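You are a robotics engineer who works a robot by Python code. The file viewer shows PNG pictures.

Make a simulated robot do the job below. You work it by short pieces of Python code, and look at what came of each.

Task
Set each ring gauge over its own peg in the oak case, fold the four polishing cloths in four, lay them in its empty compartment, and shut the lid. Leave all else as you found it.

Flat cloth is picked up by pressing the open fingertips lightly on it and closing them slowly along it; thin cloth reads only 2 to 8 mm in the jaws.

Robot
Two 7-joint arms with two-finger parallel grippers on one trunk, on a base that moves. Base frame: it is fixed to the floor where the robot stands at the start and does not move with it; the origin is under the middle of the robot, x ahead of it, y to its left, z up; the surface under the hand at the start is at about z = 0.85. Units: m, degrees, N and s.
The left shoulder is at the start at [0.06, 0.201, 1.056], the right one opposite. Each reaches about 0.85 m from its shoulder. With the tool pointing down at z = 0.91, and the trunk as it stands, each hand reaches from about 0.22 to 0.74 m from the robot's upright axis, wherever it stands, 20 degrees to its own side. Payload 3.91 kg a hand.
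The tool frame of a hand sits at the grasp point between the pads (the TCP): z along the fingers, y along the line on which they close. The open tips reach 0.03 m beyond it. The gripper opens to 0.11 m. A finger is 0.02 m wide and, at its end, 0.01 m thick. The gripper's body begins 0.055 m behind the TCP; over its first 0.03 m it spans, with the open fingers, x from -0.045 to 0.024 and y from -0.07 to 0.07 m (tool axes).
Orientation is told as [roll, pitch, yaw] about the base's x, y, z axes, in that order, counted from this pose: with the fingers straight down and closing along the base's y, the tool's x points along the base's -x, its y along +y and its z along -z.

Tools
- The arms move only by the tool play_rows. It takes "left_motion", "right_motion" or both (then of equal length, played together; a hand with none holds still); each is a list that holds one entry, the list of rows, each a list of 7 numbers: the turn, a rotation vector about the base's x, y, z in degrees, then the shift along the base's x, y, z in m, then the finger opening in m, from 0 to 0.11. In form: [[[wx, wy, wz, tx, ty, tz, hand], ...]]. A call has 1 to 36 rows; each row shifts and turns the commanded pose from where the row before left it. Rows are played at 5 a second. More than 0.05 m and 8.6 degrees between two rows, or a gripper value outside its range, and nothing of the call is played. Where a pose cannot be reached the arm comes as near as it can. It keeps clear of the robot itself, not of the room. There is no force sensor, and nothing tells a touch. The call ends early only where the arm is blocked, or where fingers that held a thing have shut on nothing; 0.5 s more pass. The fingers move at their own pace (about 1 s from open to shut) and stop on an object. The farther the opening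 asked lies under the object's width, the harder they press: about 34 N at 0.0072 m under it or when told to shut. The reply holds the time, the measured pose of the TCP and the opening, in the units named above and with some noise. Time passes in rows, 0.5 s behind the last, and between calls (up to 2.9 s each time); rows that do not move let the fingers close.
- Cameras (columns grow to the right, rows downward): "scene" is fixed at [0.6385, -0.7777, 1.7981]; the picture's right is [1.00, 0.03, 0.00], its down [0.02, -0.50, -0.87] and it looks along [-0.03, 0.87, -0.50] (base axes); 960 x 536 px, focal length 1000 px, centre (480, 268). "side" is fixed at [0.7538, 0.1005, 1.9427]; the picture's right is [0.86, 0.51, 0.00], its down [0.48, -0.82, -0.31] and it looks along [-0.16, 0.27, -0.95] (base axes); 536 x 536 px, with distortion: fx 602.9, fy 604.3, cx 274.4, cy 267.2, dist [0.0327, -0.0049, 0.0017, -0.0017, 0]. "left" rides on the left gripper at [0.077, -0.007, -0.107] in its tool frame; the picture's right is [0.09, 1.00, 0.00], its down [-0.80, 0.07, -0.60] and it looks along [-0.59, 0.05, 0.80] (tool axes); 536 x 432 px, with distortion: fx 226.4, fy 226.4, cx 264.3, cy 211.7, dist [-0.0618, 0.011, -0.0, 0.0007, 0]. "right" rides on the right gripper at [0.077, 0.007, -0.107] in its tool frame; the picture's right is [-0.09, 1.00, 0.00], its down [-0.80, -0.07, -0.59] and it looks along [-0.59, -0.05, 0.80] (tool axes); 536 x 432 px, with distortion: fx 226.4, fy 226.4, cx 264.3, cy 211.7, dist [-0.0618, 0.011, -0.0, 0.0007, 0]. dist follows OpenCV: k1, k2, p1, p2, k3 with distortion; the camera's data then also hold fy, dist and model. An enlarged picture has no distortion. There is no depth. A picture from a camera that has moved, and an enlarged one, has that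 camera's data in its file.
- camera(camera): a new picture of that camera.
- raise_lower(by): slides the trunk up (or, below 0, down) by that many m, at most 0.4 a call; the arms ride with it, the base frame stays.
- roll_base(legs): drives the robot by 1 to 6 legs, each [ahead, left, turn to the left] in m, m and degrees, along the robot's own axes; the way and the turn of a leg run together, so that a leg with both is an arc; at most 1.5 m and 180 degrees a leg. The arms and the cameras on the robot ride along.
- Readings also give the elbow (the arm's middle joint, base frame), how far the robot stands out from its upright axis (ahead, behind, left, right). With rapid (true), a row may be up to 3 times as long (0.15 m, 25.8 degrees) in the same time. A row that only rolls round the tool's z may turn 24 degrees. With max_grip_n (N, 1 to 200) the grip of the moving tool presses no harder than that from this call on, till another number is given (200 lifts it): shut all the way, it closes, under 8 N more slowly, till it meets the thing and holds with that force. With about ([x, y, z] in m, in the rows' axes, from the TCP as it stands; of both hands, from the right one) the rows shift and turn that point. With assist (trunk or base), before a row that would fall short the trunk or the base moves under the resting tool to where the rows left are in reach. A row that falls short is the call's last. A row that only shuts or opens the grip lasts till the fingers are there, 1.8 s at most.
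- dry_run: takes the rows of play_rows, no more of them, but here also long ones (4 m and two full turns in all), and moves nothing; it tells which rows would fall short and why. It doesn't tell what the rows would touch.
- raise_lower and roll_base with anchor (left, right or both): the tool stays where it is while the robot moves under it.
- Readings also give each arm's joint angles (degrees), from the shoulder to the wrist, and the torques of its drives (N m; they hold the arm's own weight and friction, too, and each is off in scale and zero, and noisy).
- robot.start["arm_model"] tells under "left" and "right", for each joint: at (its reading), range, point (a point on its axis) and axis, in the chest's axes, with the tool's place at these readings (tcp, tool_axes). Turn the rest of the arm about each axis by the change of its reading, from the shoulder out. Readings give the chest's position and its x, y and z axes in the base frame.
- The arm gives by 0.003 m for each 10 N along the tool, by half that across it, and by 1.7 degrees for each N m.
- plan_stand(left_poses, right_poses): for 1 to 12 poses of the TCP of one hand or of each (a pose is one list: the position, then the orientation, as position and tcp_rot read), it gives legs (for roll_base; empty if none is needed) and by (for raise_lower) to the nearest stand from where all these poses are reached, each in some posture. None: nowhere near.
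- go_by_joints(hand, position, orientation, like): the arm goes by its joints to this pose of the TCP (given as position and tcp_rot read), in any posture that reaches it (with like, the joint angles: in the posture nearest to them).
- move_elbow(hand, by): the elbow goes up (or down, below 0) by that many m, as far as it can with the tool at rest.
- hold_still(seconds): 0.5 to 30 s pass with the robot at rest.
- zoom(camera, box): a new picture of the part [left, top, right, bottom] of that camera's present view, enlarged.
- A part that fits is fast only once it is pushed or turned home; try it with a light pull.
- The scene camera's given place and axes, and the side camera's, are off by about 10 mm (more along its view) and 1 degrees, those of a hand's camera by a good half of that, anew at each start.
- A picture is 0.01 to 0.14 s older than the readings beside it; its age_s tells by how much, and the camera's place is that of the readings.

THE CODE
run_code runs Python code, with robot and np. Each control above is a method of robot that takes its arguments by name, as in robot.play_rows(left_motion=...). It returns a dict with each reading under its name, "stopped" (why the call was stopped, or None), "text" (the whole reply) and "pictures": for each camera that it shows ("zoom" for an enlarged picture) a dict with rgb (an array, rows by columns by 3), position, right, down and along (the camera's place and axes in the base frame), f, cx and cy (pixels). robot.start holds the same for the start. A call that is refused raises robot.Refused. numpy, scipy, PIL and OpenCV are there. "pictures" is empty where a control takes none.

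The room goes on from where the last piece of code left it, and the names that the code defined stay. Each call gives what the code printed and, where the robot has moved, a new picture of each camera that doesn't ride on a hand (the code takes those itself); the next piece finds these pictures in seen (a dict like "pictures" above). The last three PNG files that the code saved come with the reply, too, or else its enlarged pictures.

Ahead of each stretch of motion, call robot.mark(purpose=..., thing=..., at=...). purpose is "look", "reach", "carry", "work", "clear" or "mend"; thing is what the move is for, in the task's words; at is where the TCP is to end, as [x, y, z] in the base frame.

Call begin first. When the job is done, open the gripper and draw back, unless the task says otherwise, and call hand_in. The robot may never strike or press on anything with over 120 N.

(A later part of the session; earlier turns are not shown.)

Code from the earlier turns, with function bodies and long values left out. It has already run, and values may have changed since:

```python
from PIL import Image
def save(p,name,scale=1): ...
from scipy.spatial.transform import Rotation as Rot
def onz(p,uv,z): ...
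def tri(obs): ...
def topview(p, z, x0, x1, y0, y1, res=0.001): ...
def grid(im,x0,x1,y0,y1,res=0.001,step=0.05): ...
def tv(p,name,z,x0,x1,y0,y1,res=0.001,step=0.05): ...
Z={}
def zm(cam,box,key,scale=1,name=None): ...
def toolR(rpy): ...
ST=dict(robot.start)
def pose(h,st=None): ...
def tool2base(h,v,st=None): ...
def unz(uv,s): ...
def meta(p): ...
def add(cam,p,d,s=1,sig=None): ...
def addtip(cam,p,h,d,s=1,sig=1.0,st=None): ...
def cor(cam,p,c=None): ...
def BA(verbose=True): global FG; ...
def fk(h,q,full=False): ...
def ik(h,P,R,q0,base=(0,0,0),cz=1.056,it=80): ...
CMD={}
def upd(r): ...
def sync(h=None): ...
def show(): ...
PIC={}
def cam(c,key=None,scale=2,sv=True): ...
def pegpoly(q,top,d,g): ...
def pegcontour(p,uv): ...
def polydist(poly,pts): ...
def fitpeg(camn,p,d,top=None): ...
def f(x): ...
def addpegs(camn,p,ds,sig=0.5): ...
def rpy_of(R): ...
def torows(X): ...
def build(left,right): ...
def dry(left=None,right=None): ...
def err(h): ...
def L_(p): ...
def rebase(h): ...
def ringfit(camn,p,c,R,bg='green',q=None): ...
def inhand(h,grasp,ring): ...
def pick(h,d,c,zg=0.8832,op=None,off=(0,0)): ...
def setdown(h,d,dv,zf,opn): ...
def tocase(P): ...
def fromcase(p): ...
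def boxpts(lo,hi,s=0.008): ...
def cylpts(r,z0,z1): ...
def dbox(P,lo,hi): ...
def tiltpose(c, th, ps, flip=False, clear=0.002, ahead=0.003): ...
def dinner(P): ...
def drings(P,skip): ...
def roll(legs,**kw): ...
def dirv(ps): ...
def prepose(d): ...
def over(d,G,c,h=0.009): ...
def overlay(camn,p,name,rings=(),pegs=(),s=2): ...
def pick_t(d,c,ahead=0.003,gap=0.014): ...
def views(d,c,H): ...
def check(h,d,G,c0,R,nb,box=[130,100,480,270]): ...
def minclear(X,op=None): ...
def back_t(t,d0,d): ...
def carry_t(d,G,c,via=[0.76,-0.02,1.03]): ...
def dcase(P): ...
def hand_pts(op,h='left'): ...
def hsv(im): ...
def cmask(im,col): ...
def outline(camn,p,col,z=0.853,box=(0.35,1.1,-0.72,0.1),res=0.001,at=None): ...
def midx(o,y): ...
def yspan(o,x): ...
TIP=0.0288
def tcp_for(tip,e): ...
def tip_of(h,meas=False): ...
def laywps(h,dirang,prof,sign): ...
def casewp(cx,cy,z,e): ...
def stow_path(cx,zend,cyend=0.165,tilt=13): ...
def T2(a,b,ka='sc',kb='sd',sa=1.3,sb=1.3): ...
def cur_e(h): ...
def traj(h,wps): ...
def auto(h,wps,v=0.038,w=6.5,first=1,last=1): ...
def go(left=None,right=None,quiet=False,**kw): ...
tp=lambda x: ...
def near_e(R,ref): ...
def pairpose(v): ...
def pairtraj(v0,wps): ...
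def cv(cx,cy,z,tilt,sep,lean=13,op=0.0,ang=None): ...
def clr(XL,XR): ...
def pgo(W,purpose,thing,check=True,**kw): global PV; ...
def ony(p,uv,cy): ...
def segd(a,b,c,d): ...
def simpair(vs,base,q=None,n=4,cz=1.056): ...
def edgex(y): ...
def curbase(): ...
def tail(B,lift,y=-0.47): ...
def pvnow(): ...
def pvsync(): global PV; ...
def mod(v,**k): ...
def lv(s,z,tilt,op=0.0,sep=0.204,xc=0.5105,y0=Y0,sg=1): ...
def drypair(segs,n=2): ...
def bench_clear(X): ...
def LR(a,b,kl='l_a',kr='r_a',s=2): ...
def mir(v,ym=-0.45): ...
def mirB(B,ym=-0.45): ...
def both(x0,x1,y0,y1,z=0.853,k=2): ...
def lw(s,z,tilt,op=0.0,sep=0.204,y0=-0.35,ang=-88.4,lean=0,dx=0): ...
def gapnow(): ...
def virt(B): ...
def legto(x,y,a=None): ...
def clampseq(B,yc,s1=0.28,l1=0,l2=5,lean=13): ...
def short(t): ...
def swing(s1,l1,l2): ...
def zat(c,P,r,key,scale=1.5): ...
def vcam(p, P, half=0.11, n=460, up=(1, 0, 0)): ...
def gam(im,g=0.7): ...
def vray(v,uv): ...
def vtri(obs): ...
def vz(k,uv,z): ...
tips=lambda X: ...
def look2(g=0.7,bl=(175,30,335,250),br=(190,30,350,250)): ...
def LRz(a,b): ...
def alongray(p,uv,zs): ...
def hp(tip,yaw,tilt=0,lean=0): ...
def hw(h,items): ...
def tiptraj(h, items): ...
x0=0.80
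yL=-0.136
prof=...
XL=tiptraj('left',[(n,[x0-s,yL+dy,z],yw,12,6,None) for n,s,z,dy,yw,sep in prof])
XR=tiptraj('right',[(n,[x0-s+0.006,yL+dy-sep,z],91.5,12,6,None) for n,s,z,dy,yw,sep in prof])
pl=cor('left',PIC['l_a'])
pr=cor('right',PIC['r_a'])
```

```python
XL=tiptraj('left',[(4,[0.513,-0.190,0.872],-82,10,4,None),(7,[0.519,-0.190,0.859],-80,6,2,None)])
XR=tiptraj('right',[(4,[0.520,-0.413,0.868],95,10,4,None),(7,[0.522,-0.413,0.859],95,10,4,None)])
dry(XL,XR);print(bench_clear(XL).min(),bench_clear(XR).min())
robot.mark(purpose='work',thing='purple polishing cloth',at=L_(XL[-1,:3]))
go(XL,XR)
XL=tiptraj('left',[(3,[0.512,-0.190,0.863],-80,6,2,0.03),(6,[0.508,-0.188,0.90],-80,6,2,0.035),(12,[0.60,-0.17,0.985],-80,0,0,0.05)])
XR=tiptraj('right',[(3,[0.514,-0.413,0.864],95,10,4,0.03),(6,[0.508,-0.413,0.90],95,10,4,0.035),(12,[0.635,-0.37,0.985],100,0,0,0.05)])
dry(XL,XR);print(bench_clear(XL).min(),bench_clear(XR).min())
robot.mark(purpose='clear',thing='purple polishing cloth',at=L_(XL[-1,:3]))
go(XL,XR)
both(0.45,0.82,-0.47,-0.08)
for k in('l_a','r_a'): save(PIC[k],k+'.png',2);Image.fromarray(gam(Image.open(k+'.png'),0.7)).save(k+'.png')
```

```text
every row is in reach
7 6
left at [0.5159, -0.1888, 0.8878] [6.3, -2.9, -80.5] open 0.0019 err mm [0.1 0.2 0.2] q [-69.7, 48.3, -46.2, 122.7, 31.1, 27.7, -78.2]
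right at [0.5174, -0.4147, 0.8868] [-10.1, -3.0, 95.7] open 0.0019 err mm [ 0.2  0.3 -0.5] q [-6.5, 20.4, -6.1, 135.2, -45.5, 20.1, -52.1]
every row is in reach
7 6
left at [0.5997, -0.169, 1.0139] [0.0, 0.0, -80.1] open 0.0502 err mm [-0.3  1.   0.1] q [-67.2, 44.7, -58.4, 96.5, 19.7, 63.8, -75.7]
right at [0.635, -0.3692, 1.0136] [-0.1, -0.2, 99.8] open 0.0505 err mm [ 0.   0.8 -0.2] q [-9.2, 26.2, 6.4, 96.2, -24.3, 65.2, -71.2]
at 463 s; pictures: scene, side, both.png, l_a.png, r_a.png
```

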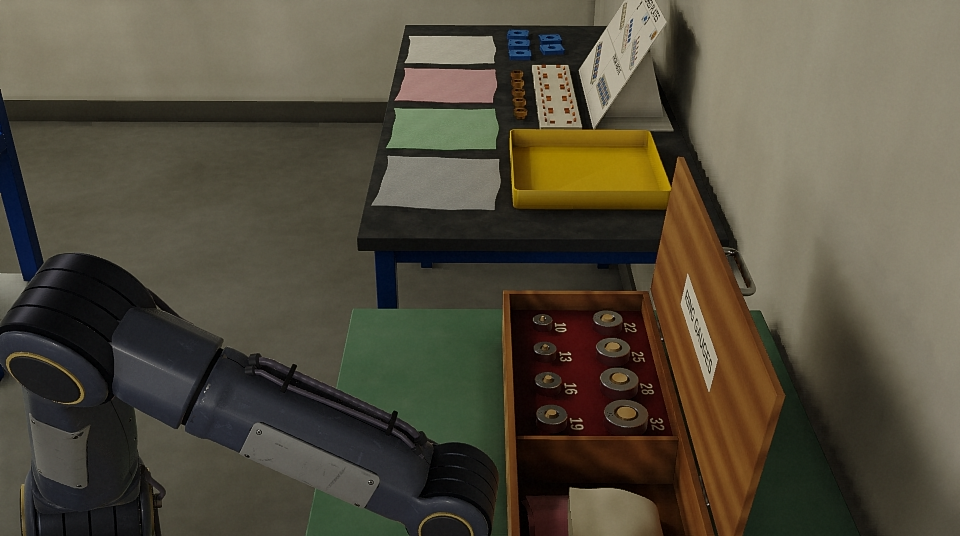

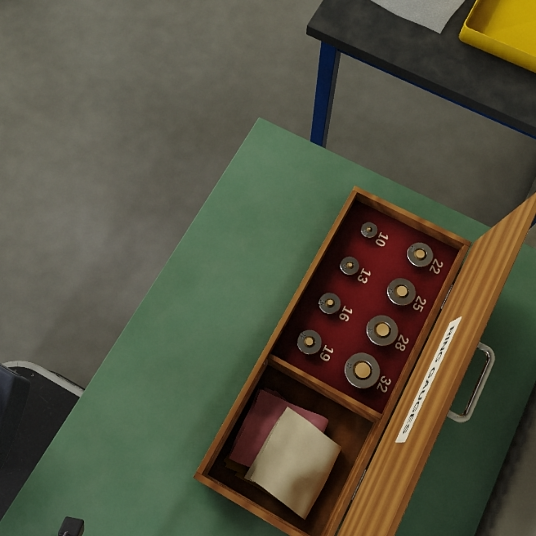

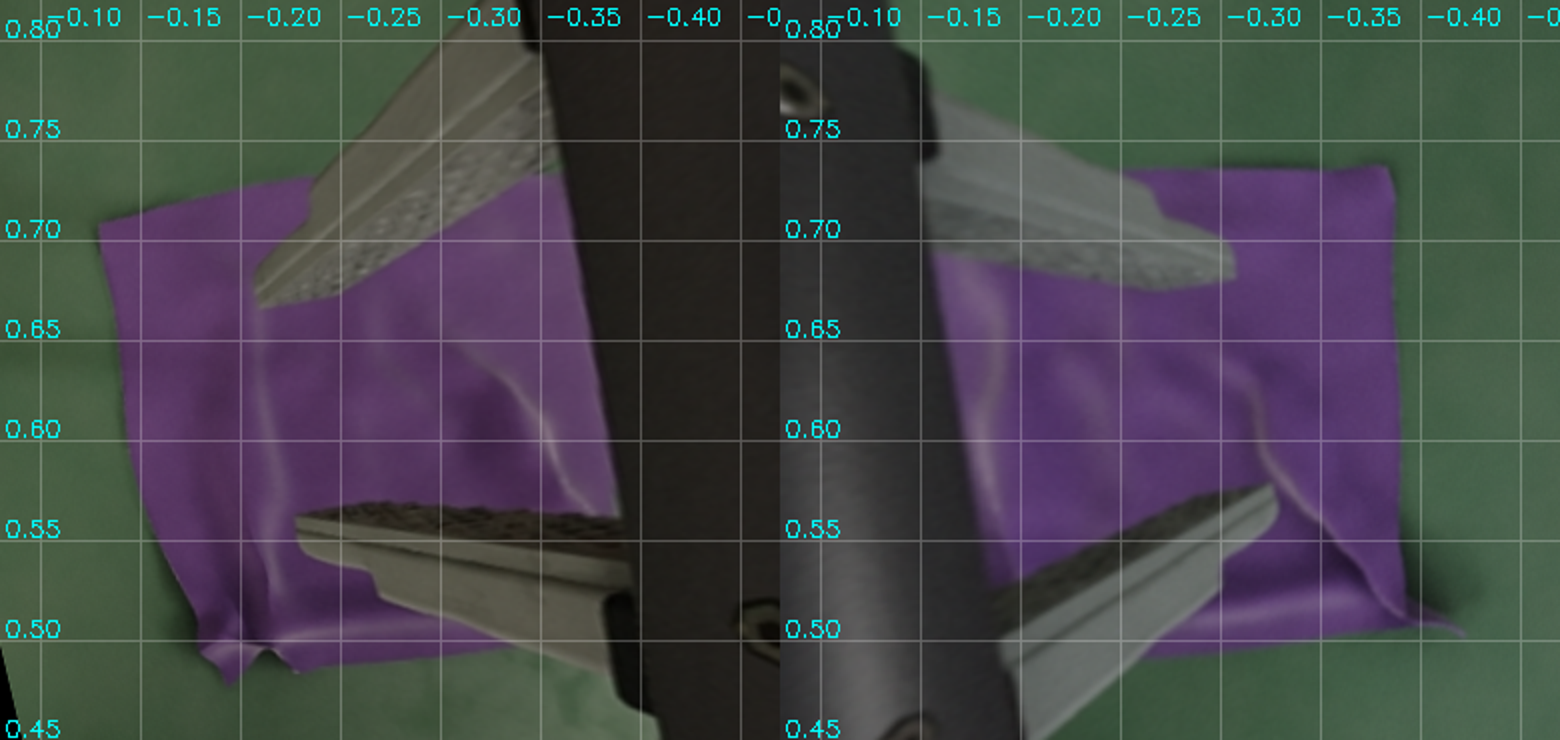

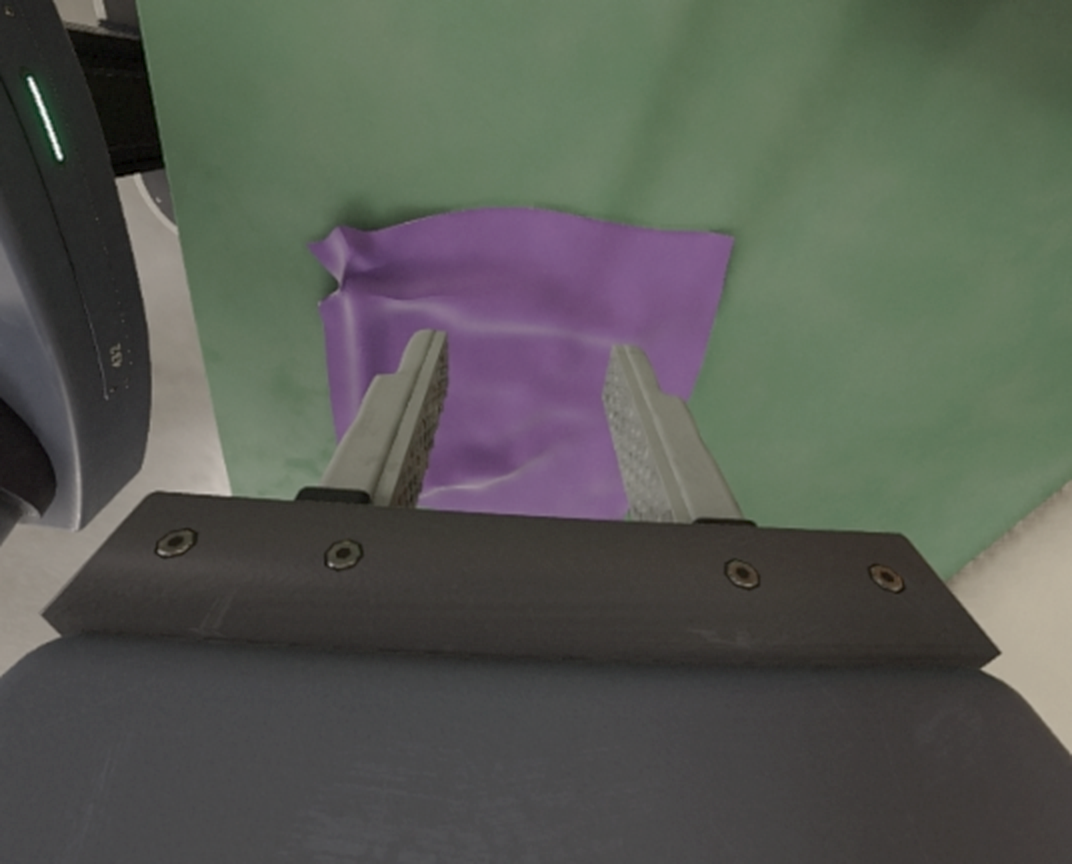

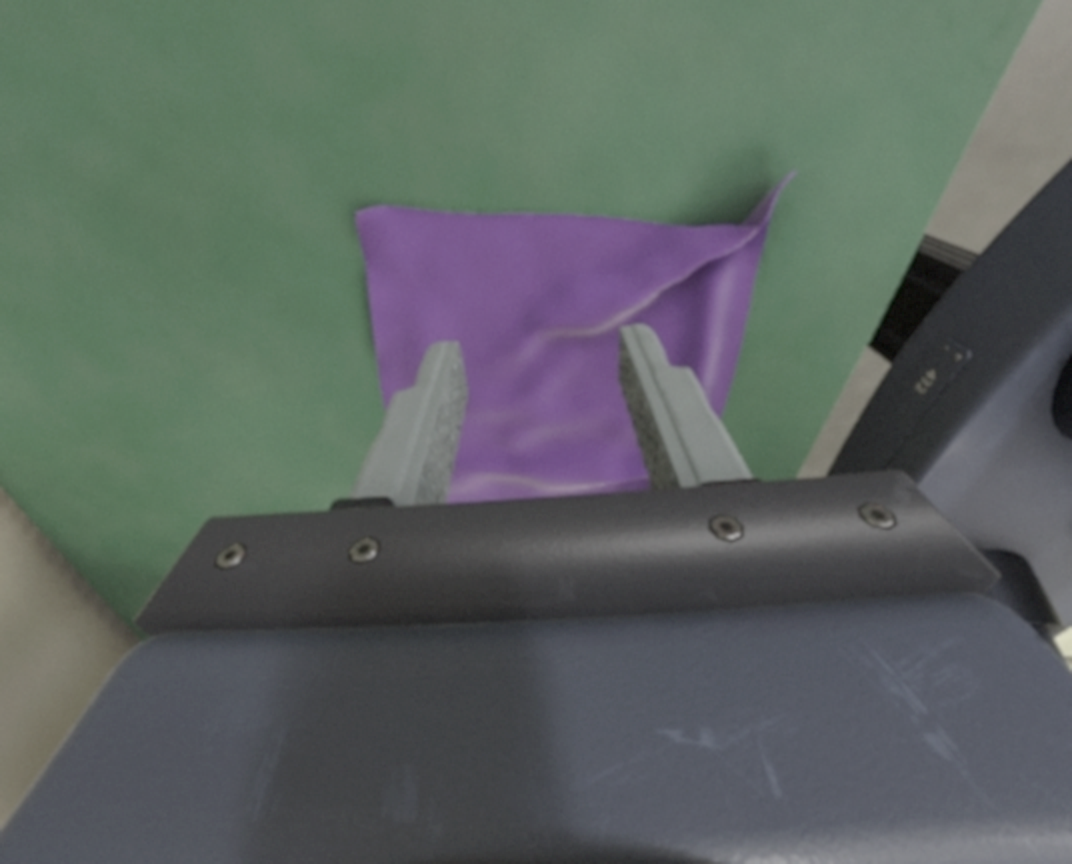

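```python
for c,b,k,s in(('left',[135,90,235,200],'lj',1.8),('right',[320,70,420,190],'rj',1.8),('right',[160,80,240,150],'rz',1.2)):
    p=zm(c,b,k,s);Z[k]=cor(c,p);Image.fromarray(gam(Image.open(k+'.png'),0.62)).save(k+'.png')
```

```text
at 463 s; pictures: lj.png, rj.png, rz.png
```

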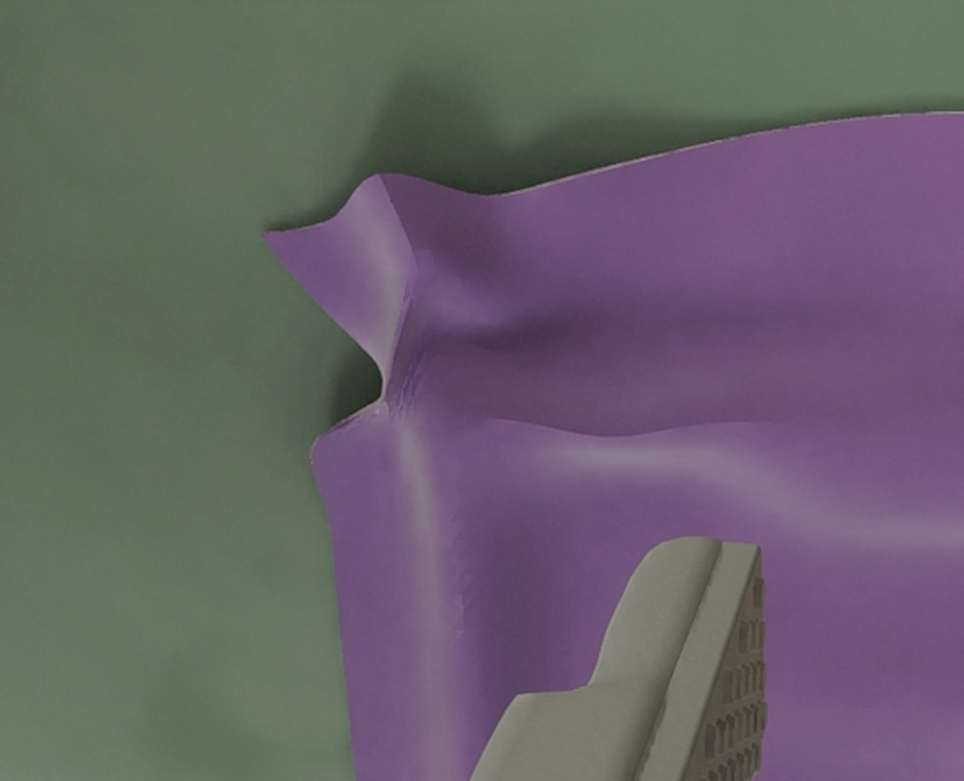

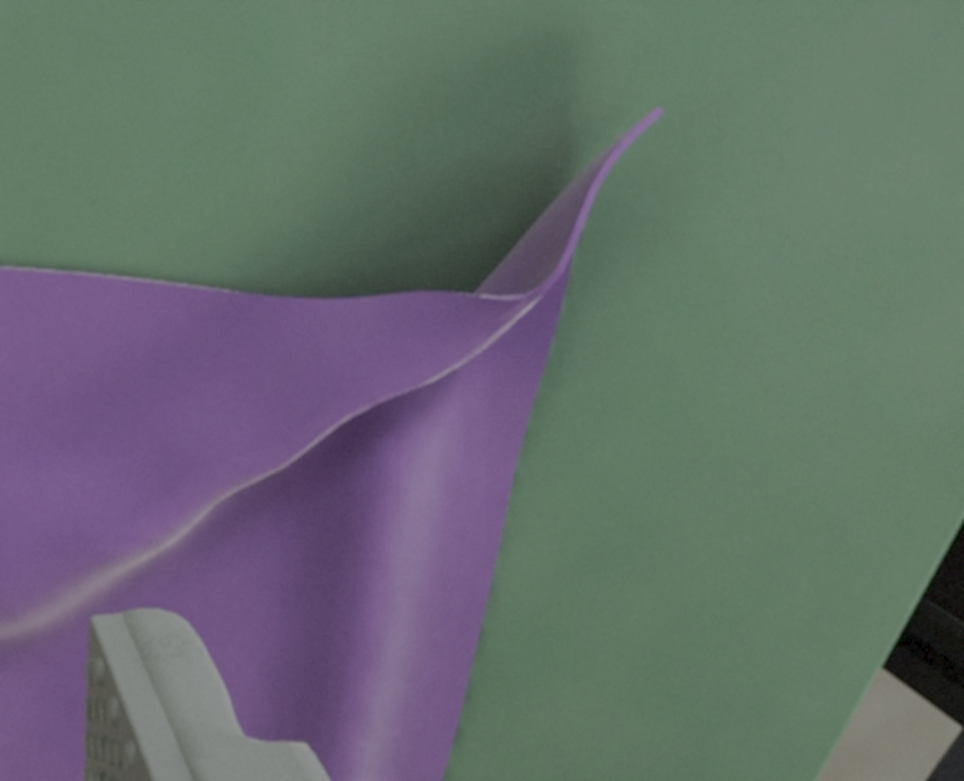

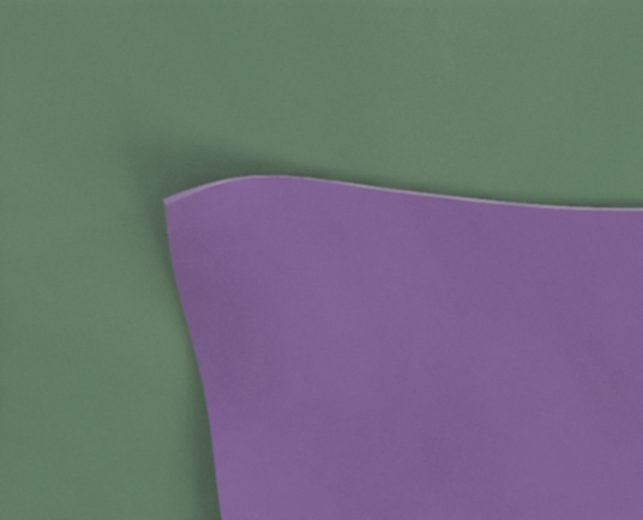

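```python
PV=[0.6175,-0.27,0.985,10,0,0.203,0,0.05]
PK=[0.6005,-0.267,0.8797-TIP,7.1,0,0.192,0,0.05]
W=[(5,mod(PK,z=0.868)),(8,PK),(9,PK)]
XL,XR=pairtraj(PV,W);dry(XL,XR)
pgo(W,'reach','purple polishing cloth',check=False)
ez=[ST[h+'_position'][2]-CMD[h][0][2] for h in('left','right')];print(ez)
cam('left','l_b',sv=False);cam('right','r_b',sv=False)
if min(ez)>0.001 and max(ez)<0.0028:
    pgo([(10,mod(PK,op=0.0)),(11,mod(PK,op=0.0))],'work','purple polishing cloth',check=False)
for c in('left','right'):
    cam(c,c[0]+'_a');Image.fromarray(gam(Image.open(c[0]+'_a.png'),0.7)).save(c[0]+'_a.png')
```

```text
every row is in reach
left at [0.5884, -0.1716, 0.8816] [0.1, 0.1, -82.8] open 0.0502 err mm [-0.2  0.1  1.9] q [-57.5, 55.4, -46.8, 105.5, 28.0, 42.3, -83.8]
right at [0.6129, -0.3612, 0.8815] [0.1, 0.1, 97.0] open 0.0494 err mm [0.5 1.1 1.8] q [-8.6, 38.0, 1.2, 107.5, -31.4, 42.5, -60.9]
[np.float64(0.0019000000000000128), np.float64(0.0017999999999999128)]
left at [0.5886, -0.171, 0.8818] [0.3, -0.1, -83.0] open 0.0049 err mm [-0.   0.7  2.1] q [-57.4, 55.1, -46.6, 105.8, 27.8, 41.9, -84.1]
right at [0.6126, -0.361, 0.8815] [0.0, 0.2, 97.3] open 0.0023 err mm [0.2 1.3 1.8] q [-8.7, 37.9, 1.2, 107.7, -31.7, 42.4, -60.8]
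at 474 s; pictures: scene, side, l_a.png, r_a.png
```

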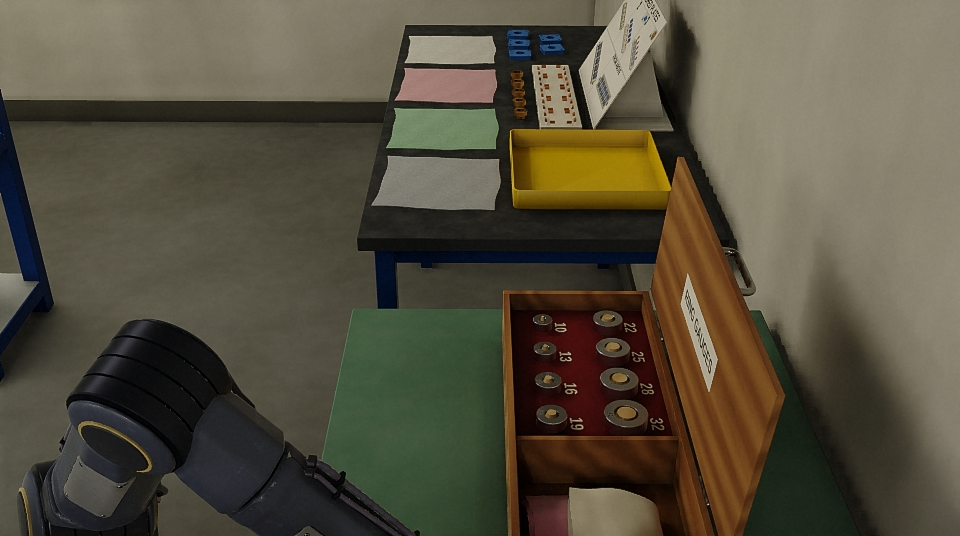

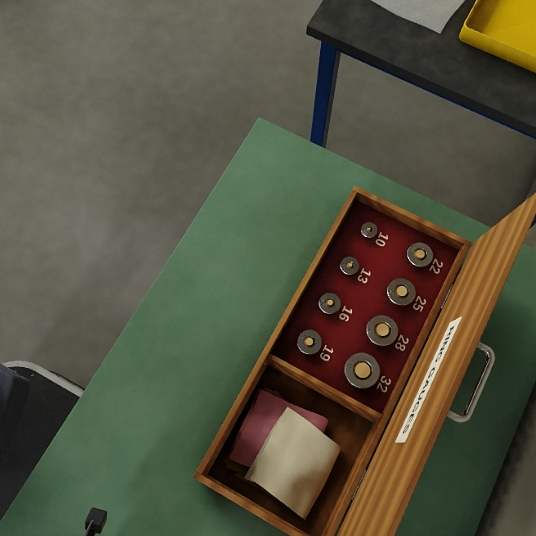

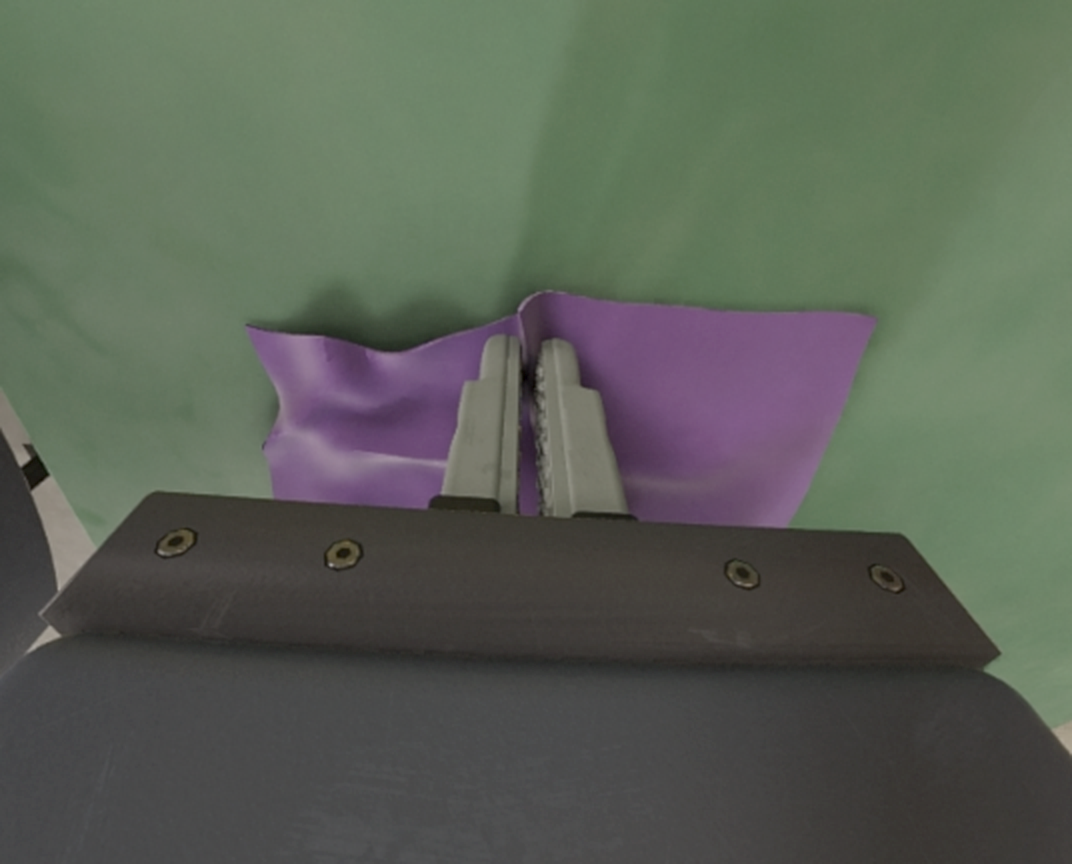

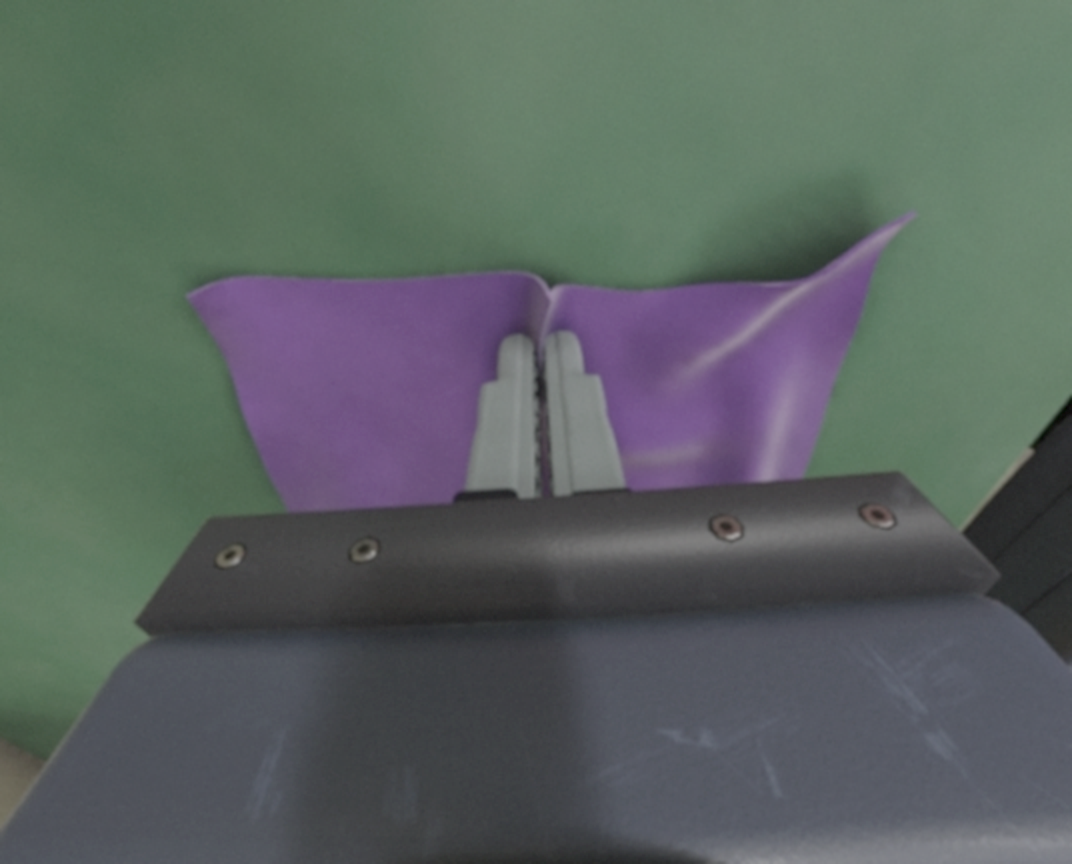

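```python
pl=cor('left',PIC['l_a']);pr=cor('right',PIC['r_a']);Rz=Rot.from_euler('z',-7.1,degrees=True).as_matrix()
for p,h,uvs in((pl,'left',[(246,324),(877,318)]),(pr,'right',[(916,213),(186,296)])):
    print(h,[np.round(Rz@(onz(p,unz(uv,2),0.855)-tip_of(h)),3).tolist() for uv in uvs])
bx,by,_=curbase();sq=0.193
W=[(3,mod(PK,z=0.905,op=0,sep=0.192)),(6,mod(PK,z=0.97,ang=13,op=0,sep=sq)),(9,[0.612,-0.25,0.995,32,0,sq,0,0]),(15,[bx+0.475,by+0.04,0.995,78,0,sq,0,0]),(18,[bx+0.48,by+0.045,0.992,91.6,0,sq,0,0])]
XL,XR=pairtraj(PV,W);dry(XL,XR)
B=tuple(curbase())
for extra in(0,8):
    seg=[PV]+[w[1] for w in W[:-1]]+[mod(W[-1][1],ang=91.6+extra)]+[[bx+0.48,by+0.045-s,z,91.6+extra,t,sq,0,0] for s,z,t in((.062,.918,10),(.128,.865,20),(.14,.96,20))]
    print(extra,drypair([(B,v) for v in seg],n=4))
```

```text
left [[-0.087, 0.012, 0.004], [0.106, 0.029, 0.004]]
right [[-0.108, -0.038, 0.004], [0.109, -0.034, 0.004]]
every row is in reach
0 every row is in reach
8 every row is in reach
at 474 s; pictures: scene, side
```

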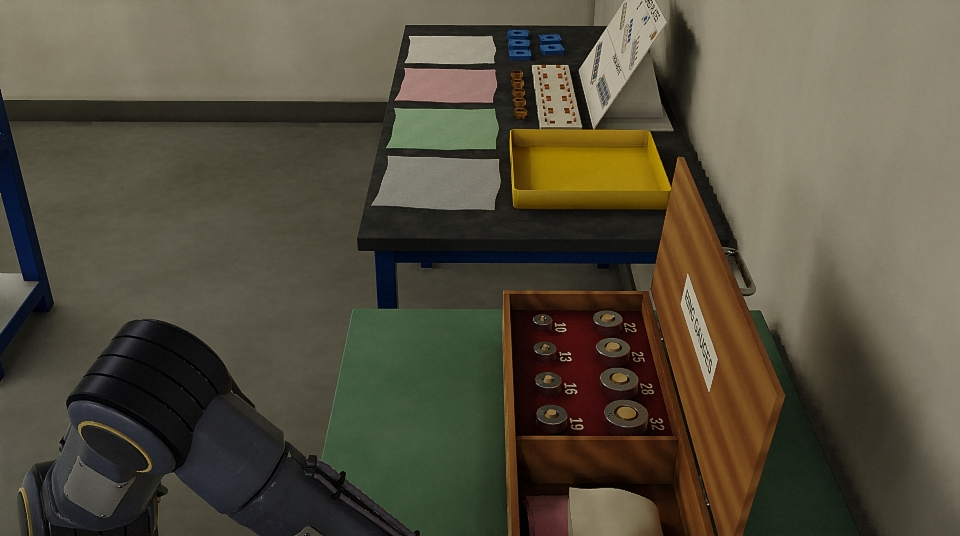

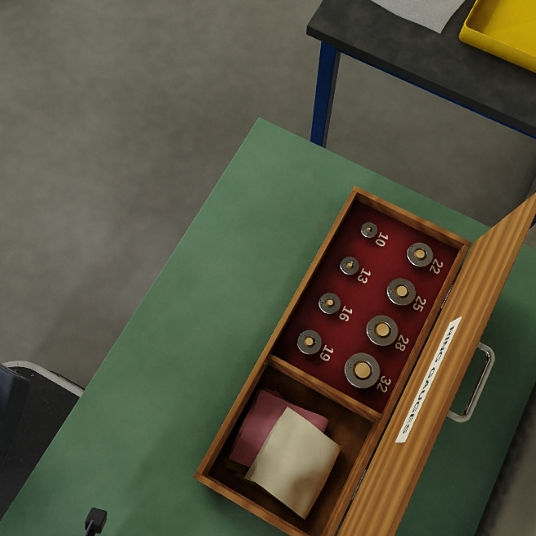

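```python
pgo(W,'work','purple polishing cloth',check=False);print(gapnow())
robot.mark(purpose='carry',thing='purple polishing cloth',at=[0.405,-0.18,1.02])
roll([legto(0.022,-0.228)]);pvsync()
for c in('left','right'):
    cam(c,c[0]+'_a');Image.fromarray(gam(Image.open(c[0]+'_a.png'),0.75)).save(c[0]+'_a.png')
p=zm('left',[215,70,315,190],'lz',1.6);Z['lz']=cor('left',p)
```

```text
left at [0.5535, -0.1826, 1.0208] [0.2, -0.1, 1.8] open 0.0027 err mm [0.1 1.1 0. ] q [-83.9, 56.3, -79.9, 103.7, 37.4, 70.7, -5.9]
right at [0.7465, -0.1767, 1.0197] [-0.1, 0.1, -178.6] open 0.0023 err mm [ 0.1  1.6 -1.1] q [-19.7, 60.6, 22.4, 48.6, -36.2, 86.0, -139.9]
0.12365297379543538
left [0.4066, -0.1853, 1.0207] [0.2, 0.1, 1.6] 0.0027 q [-83.7, 56.2, -79.8, 103.6, 37.3, 70.8, -5.9] tq [-2.87, -10.21, -3.99, -4.11, 0.05, -0.01, 0.04]
right [0.5993, -0.1797, 1.0206] [-0.1, 0.2, -178.6] 0.0023 q [-19.7, 60.5, 22.4, 48.7, -36.2, 86.0, -139.8] tq [-6.62, -19.03, 2.63, -5.03, -0.09, -0.13, -0.07]
base [0.0232, -0.2318, 1.7] chest [0.0236, -0.2313, 1.0563] t 480.8 stopped None
PV [ 0.503 -0.182  0.992 91.65   0.     0.193  0.     0.   ]
at 481 s; pictures: scene, side, l_a.png, r_a.png, lz.png
```

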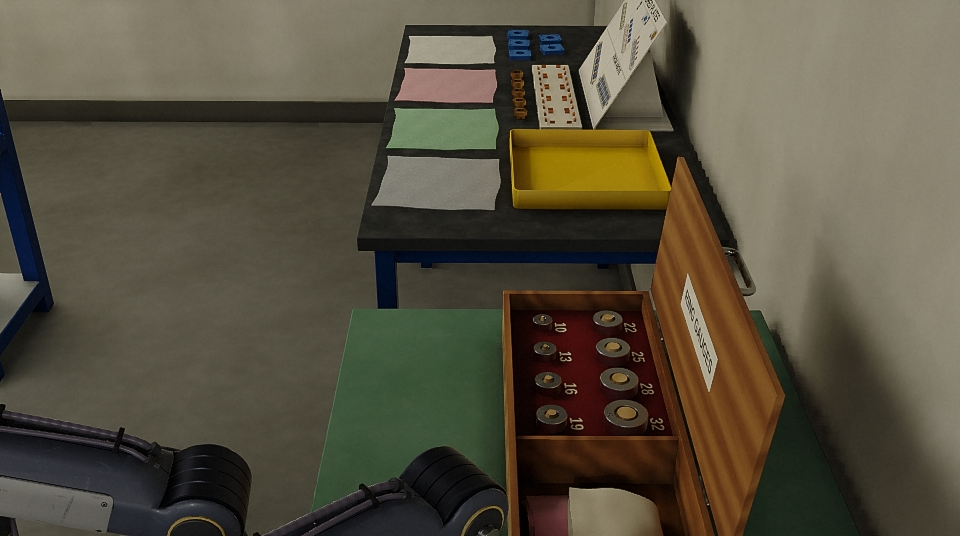

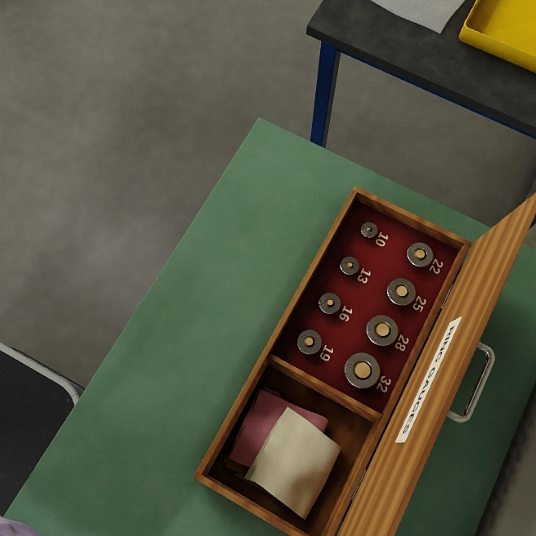

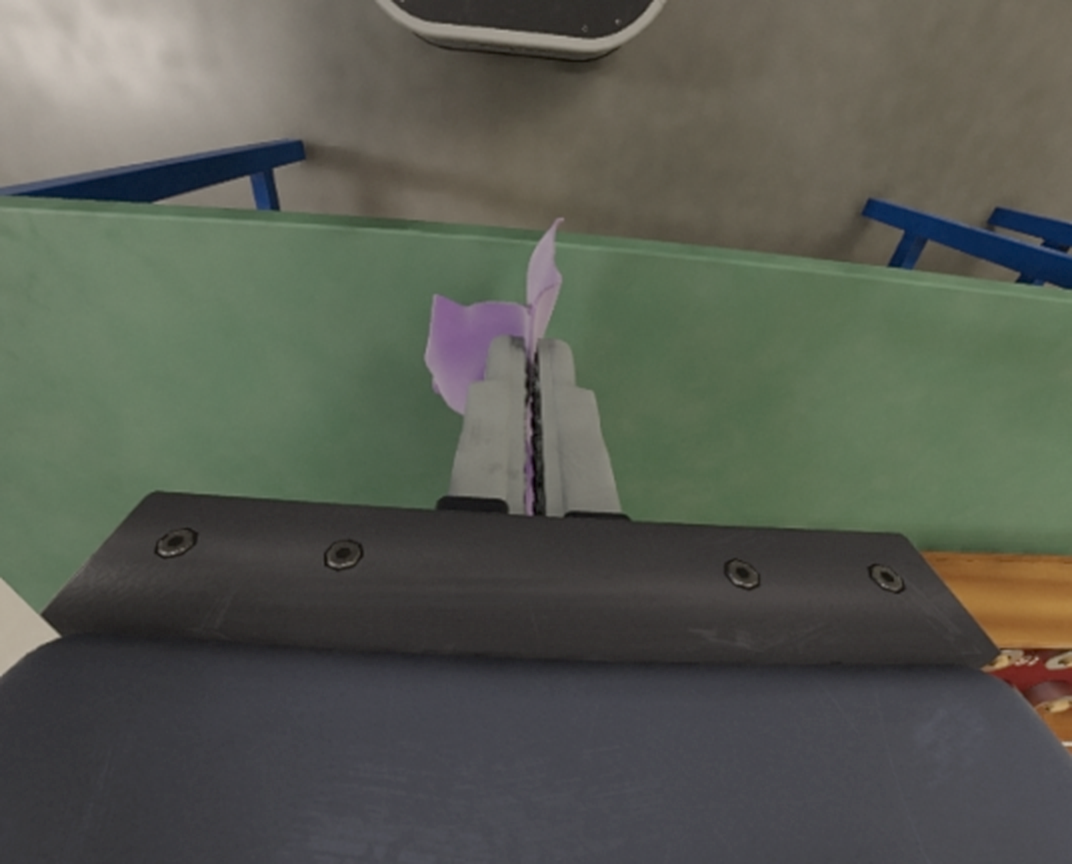

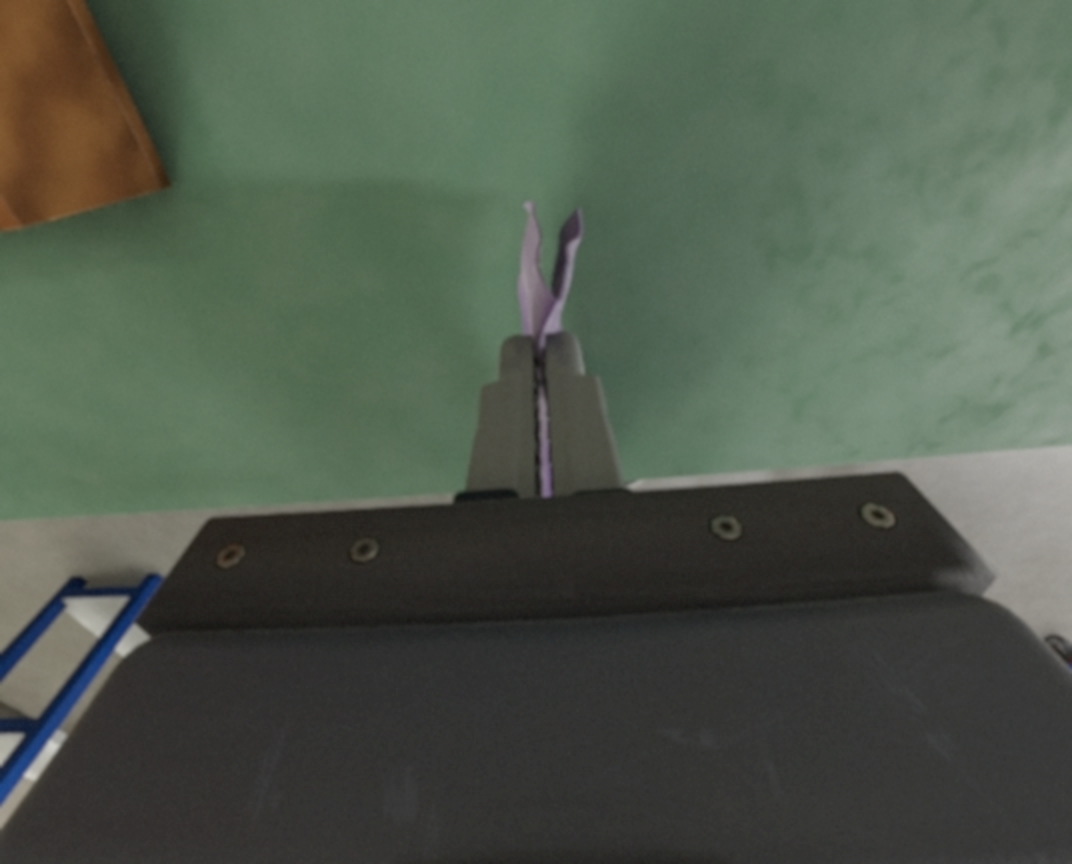

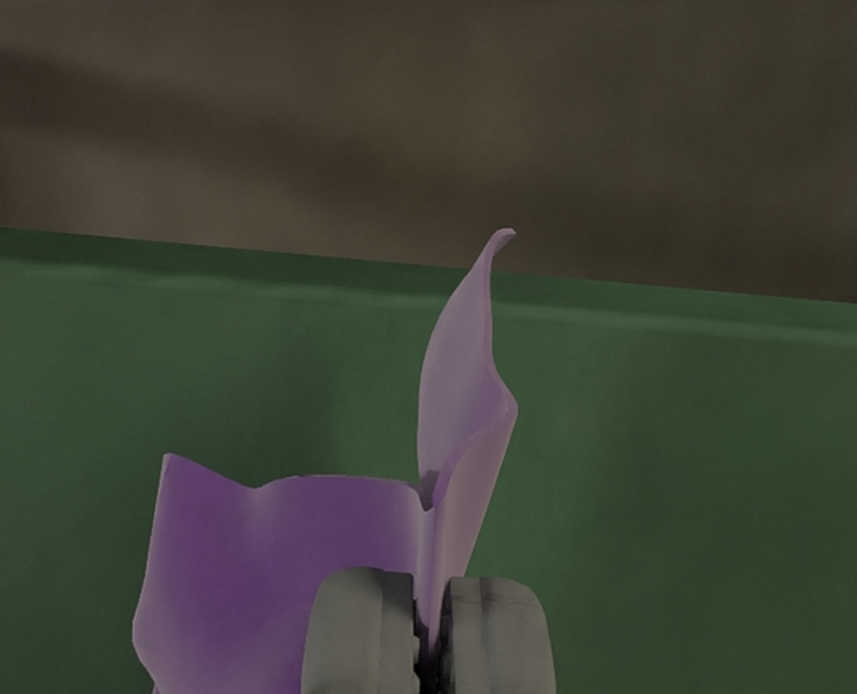

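```python
pl=cor('left',PIC['l_a']);pr=cor('right',PIC['r_a']);tl=tip_of('left')
for n,uv,zs in(('smooth',(563,219),(0.885,)),('flared',(436,295),(0.90,0.915,0.93))):
    print(n,[np.round(onz(pl,unz(uv,2),z)-tl,3).tolist() for z in zs])
print([np.round(onz(pr,unz(uv,2),0.885)-tip_of('right'),3).tolist() for uv in((528,203),(580,210))])
def lu(s,z,tilt,op=0.0,y0=-0.27,off=-0.017,ang=91.6):
    y=y0+s;return [edgex(y)+off+sq/2,y,z,ang,-tilt,sq,0,op]
B=tuple(curbase())
for y0 in(-0.23,-0.27,-0.31):
  for ex in(0,8):
    seg=[PV]+[lu(s,z,t,y0=y0,ang=91.6+ex) for s,z,t in((0,0.985,0),(.062,.918,10),(.128,.865,20),(.146,.89,20),(.14,.95,20))]
    print(y0,ex,drypair([(B,v) for v in seg],n=5))
```

```text
smooth [[-0.025, 0.015, -0.107]]
flared [[0.015, -0.044, -0.092], [0.009, -0.042, -0.077], [0.004, -0.039, -0.062]]
[[0.032, 0.004, -0.107], [0.027, -0.022, -0.107]]
-0.23 0 right : row 25 (row 25: joint 4 at its end ; short by 0.012 m and 0.0 
-0.23 8 right : row 26 (row 26: joint 4 at its end ; short by 0.012 m and 0.0 
-0.27 0 every row is in reach
-0.27 8 every row is in reach
-0.31 0 every row is in reach
-0.31 8 every row is in reach
at 481 s; pictures: scene, side
```

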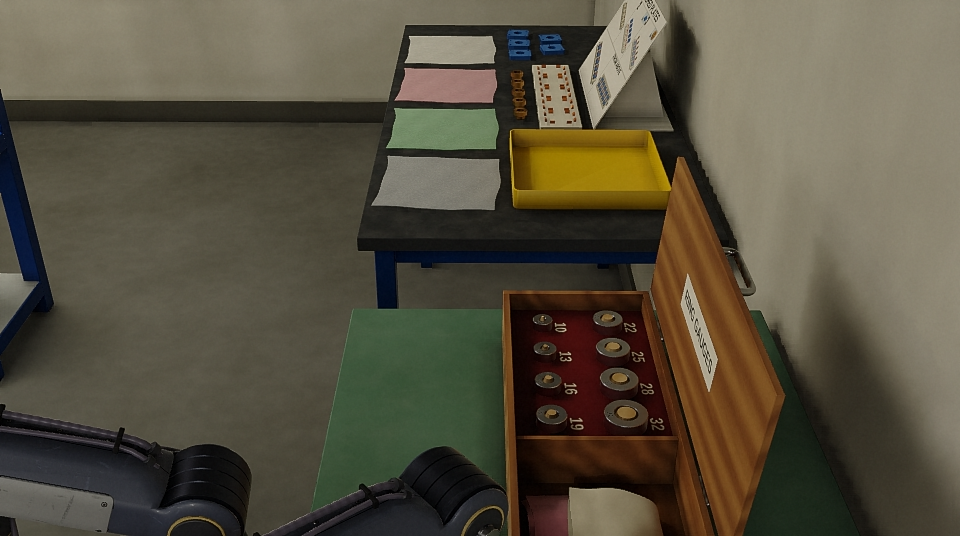

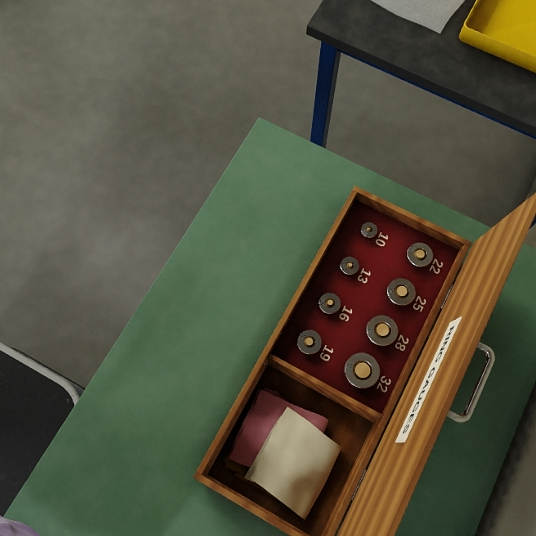

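```python
print(PV, sq, curbase())
for s,z,t in [(0,.99,0),(.014,.958,4),(.062,.916,10),(.108,.877,17),(.125,.865,20)]:
    print(np.round(lu(s,z,t),4))
```

```text
[np.float64(0.5029731099834845), np.float64(-0.18242410264307524), np.float64(0.9918502193240857), np.float64(91.64950559422105), 0, np.float64(0.19293229888354088), 0, 0] 0.193 [0.0232, -0.2318, 1.7]
[ 0.4852 -0.27    0.99   91.6     0.      0.193   0.      0.    ]
[ 0.4848 -0.256   0.958  91.6    -4.      0.193   0.      0.    ]
[  0.4834  -0.208    0.916   91.6    -10.       0.193    0.       0.    ]
[  0.4821  -0.162    0.877   91.6    -17.       0.193    0.       0.    ]
[  0.4816  -0.145    0.865   91.6    -20.       0.193    0.       0.    ]
at 481 s; pictures: none, as the robot has not moved
```

```python
cam('left','l_a');cam('right','r_a');cam('scene','s_a',1)
show()
```

```text
left [0.4066, -0.1853, 1.0207] [0.2, 0.1, 1.6] 0.0027 q [-83.7, 56.2, -79.8, 103.6, 37.3, 70.8, -5.9] tq [-2.87, -10.21, -3.99, -4.11, 0.05, -0.01, 0.04]
right [0.5993, -0.1797, 1.0206] [-0.1, 0.2, -178.6] 0.0023 q [-19.7, 60.5, 22.4, 48.7, -36.2, 86.0, -139.8] tq [-6.62, -19.03, 2.63, -5.03, -0.09, -0.13, -0.07]
base [0.0232, -0.2318, 1.7] chest [0.0236, -0.2313, 1.0563] t 480.8 stopped None
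at 481 s; pictures: l_a.png, r_a.png, s_a.png
```

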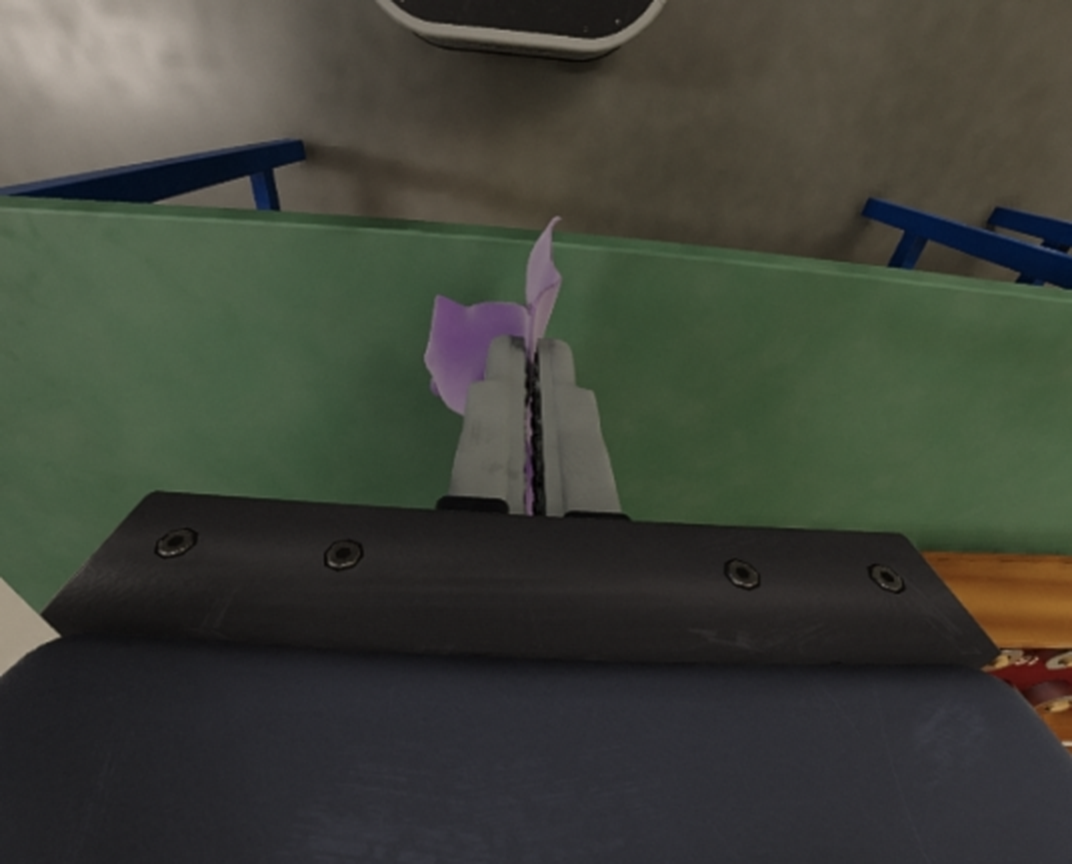

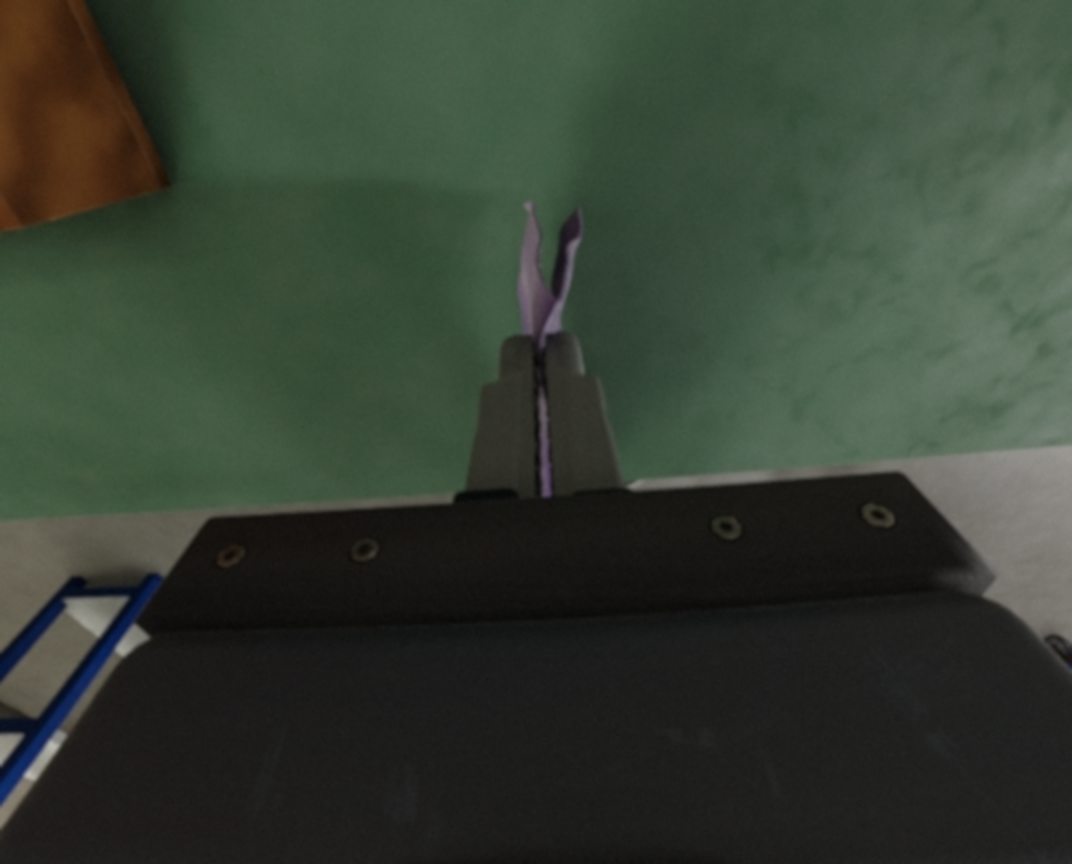

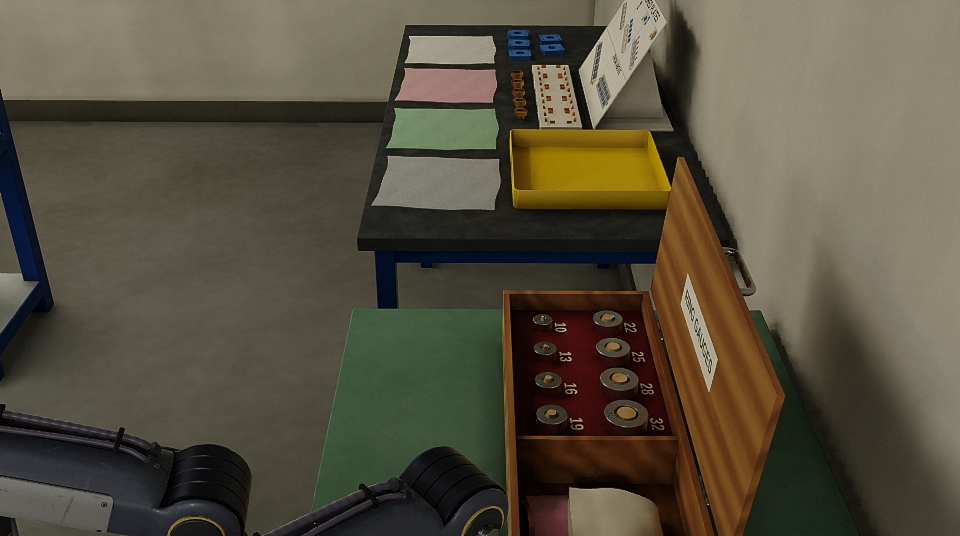

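```python
OFF=-0.021
u=lambda s,z,t,op=0.0: lu(s,z,t,op,y0=-0.27,off=OFF)
W=[(5,u(0,.99,0)),(8,u(.014,.958,4)),(12,u(.062,.916,10)),(16,u(.108,.877,17)),(19,u(.125,.865,20))]
XL,XR=pairtraj(PV,W)
dry(XL,XR)
print(bench_clear(XL),bench_clear(XR))
pgo(W,'work','fold the purple polishing cloth in half')
cam('left','l_a');cam('right','r_a')
```

```text
every row is in reach
[141 141 141 140 140 140 133 120 107  96  85  75  64  54  43  33  26  21  17  16] [141 141 141 140 140 139 133 120 106  96  85  74  63  52  41  31  23  17  12  10]
clear 0.092
left at [0.3813, -0.1373, 0.8917] [-20.1, 0.0, 1.8] open 0.0027 err mm [ 0.4  0.5 -0.4] q [-58.3, 49.3, -61.0, 124.3, 63.7, 47.8, -44.7]
right at [0.5734, -0.1319, 0.8923] [20.0, 0.3, -178.5] open 0.0023 err mm [-0.4  0.6  0.2] q [-30.3, 79.1, 13.4, 42.3, -44.7, 88.5, -130.6]
at 486 s; pictures: scene, side, l_a.png, r_a.png
```

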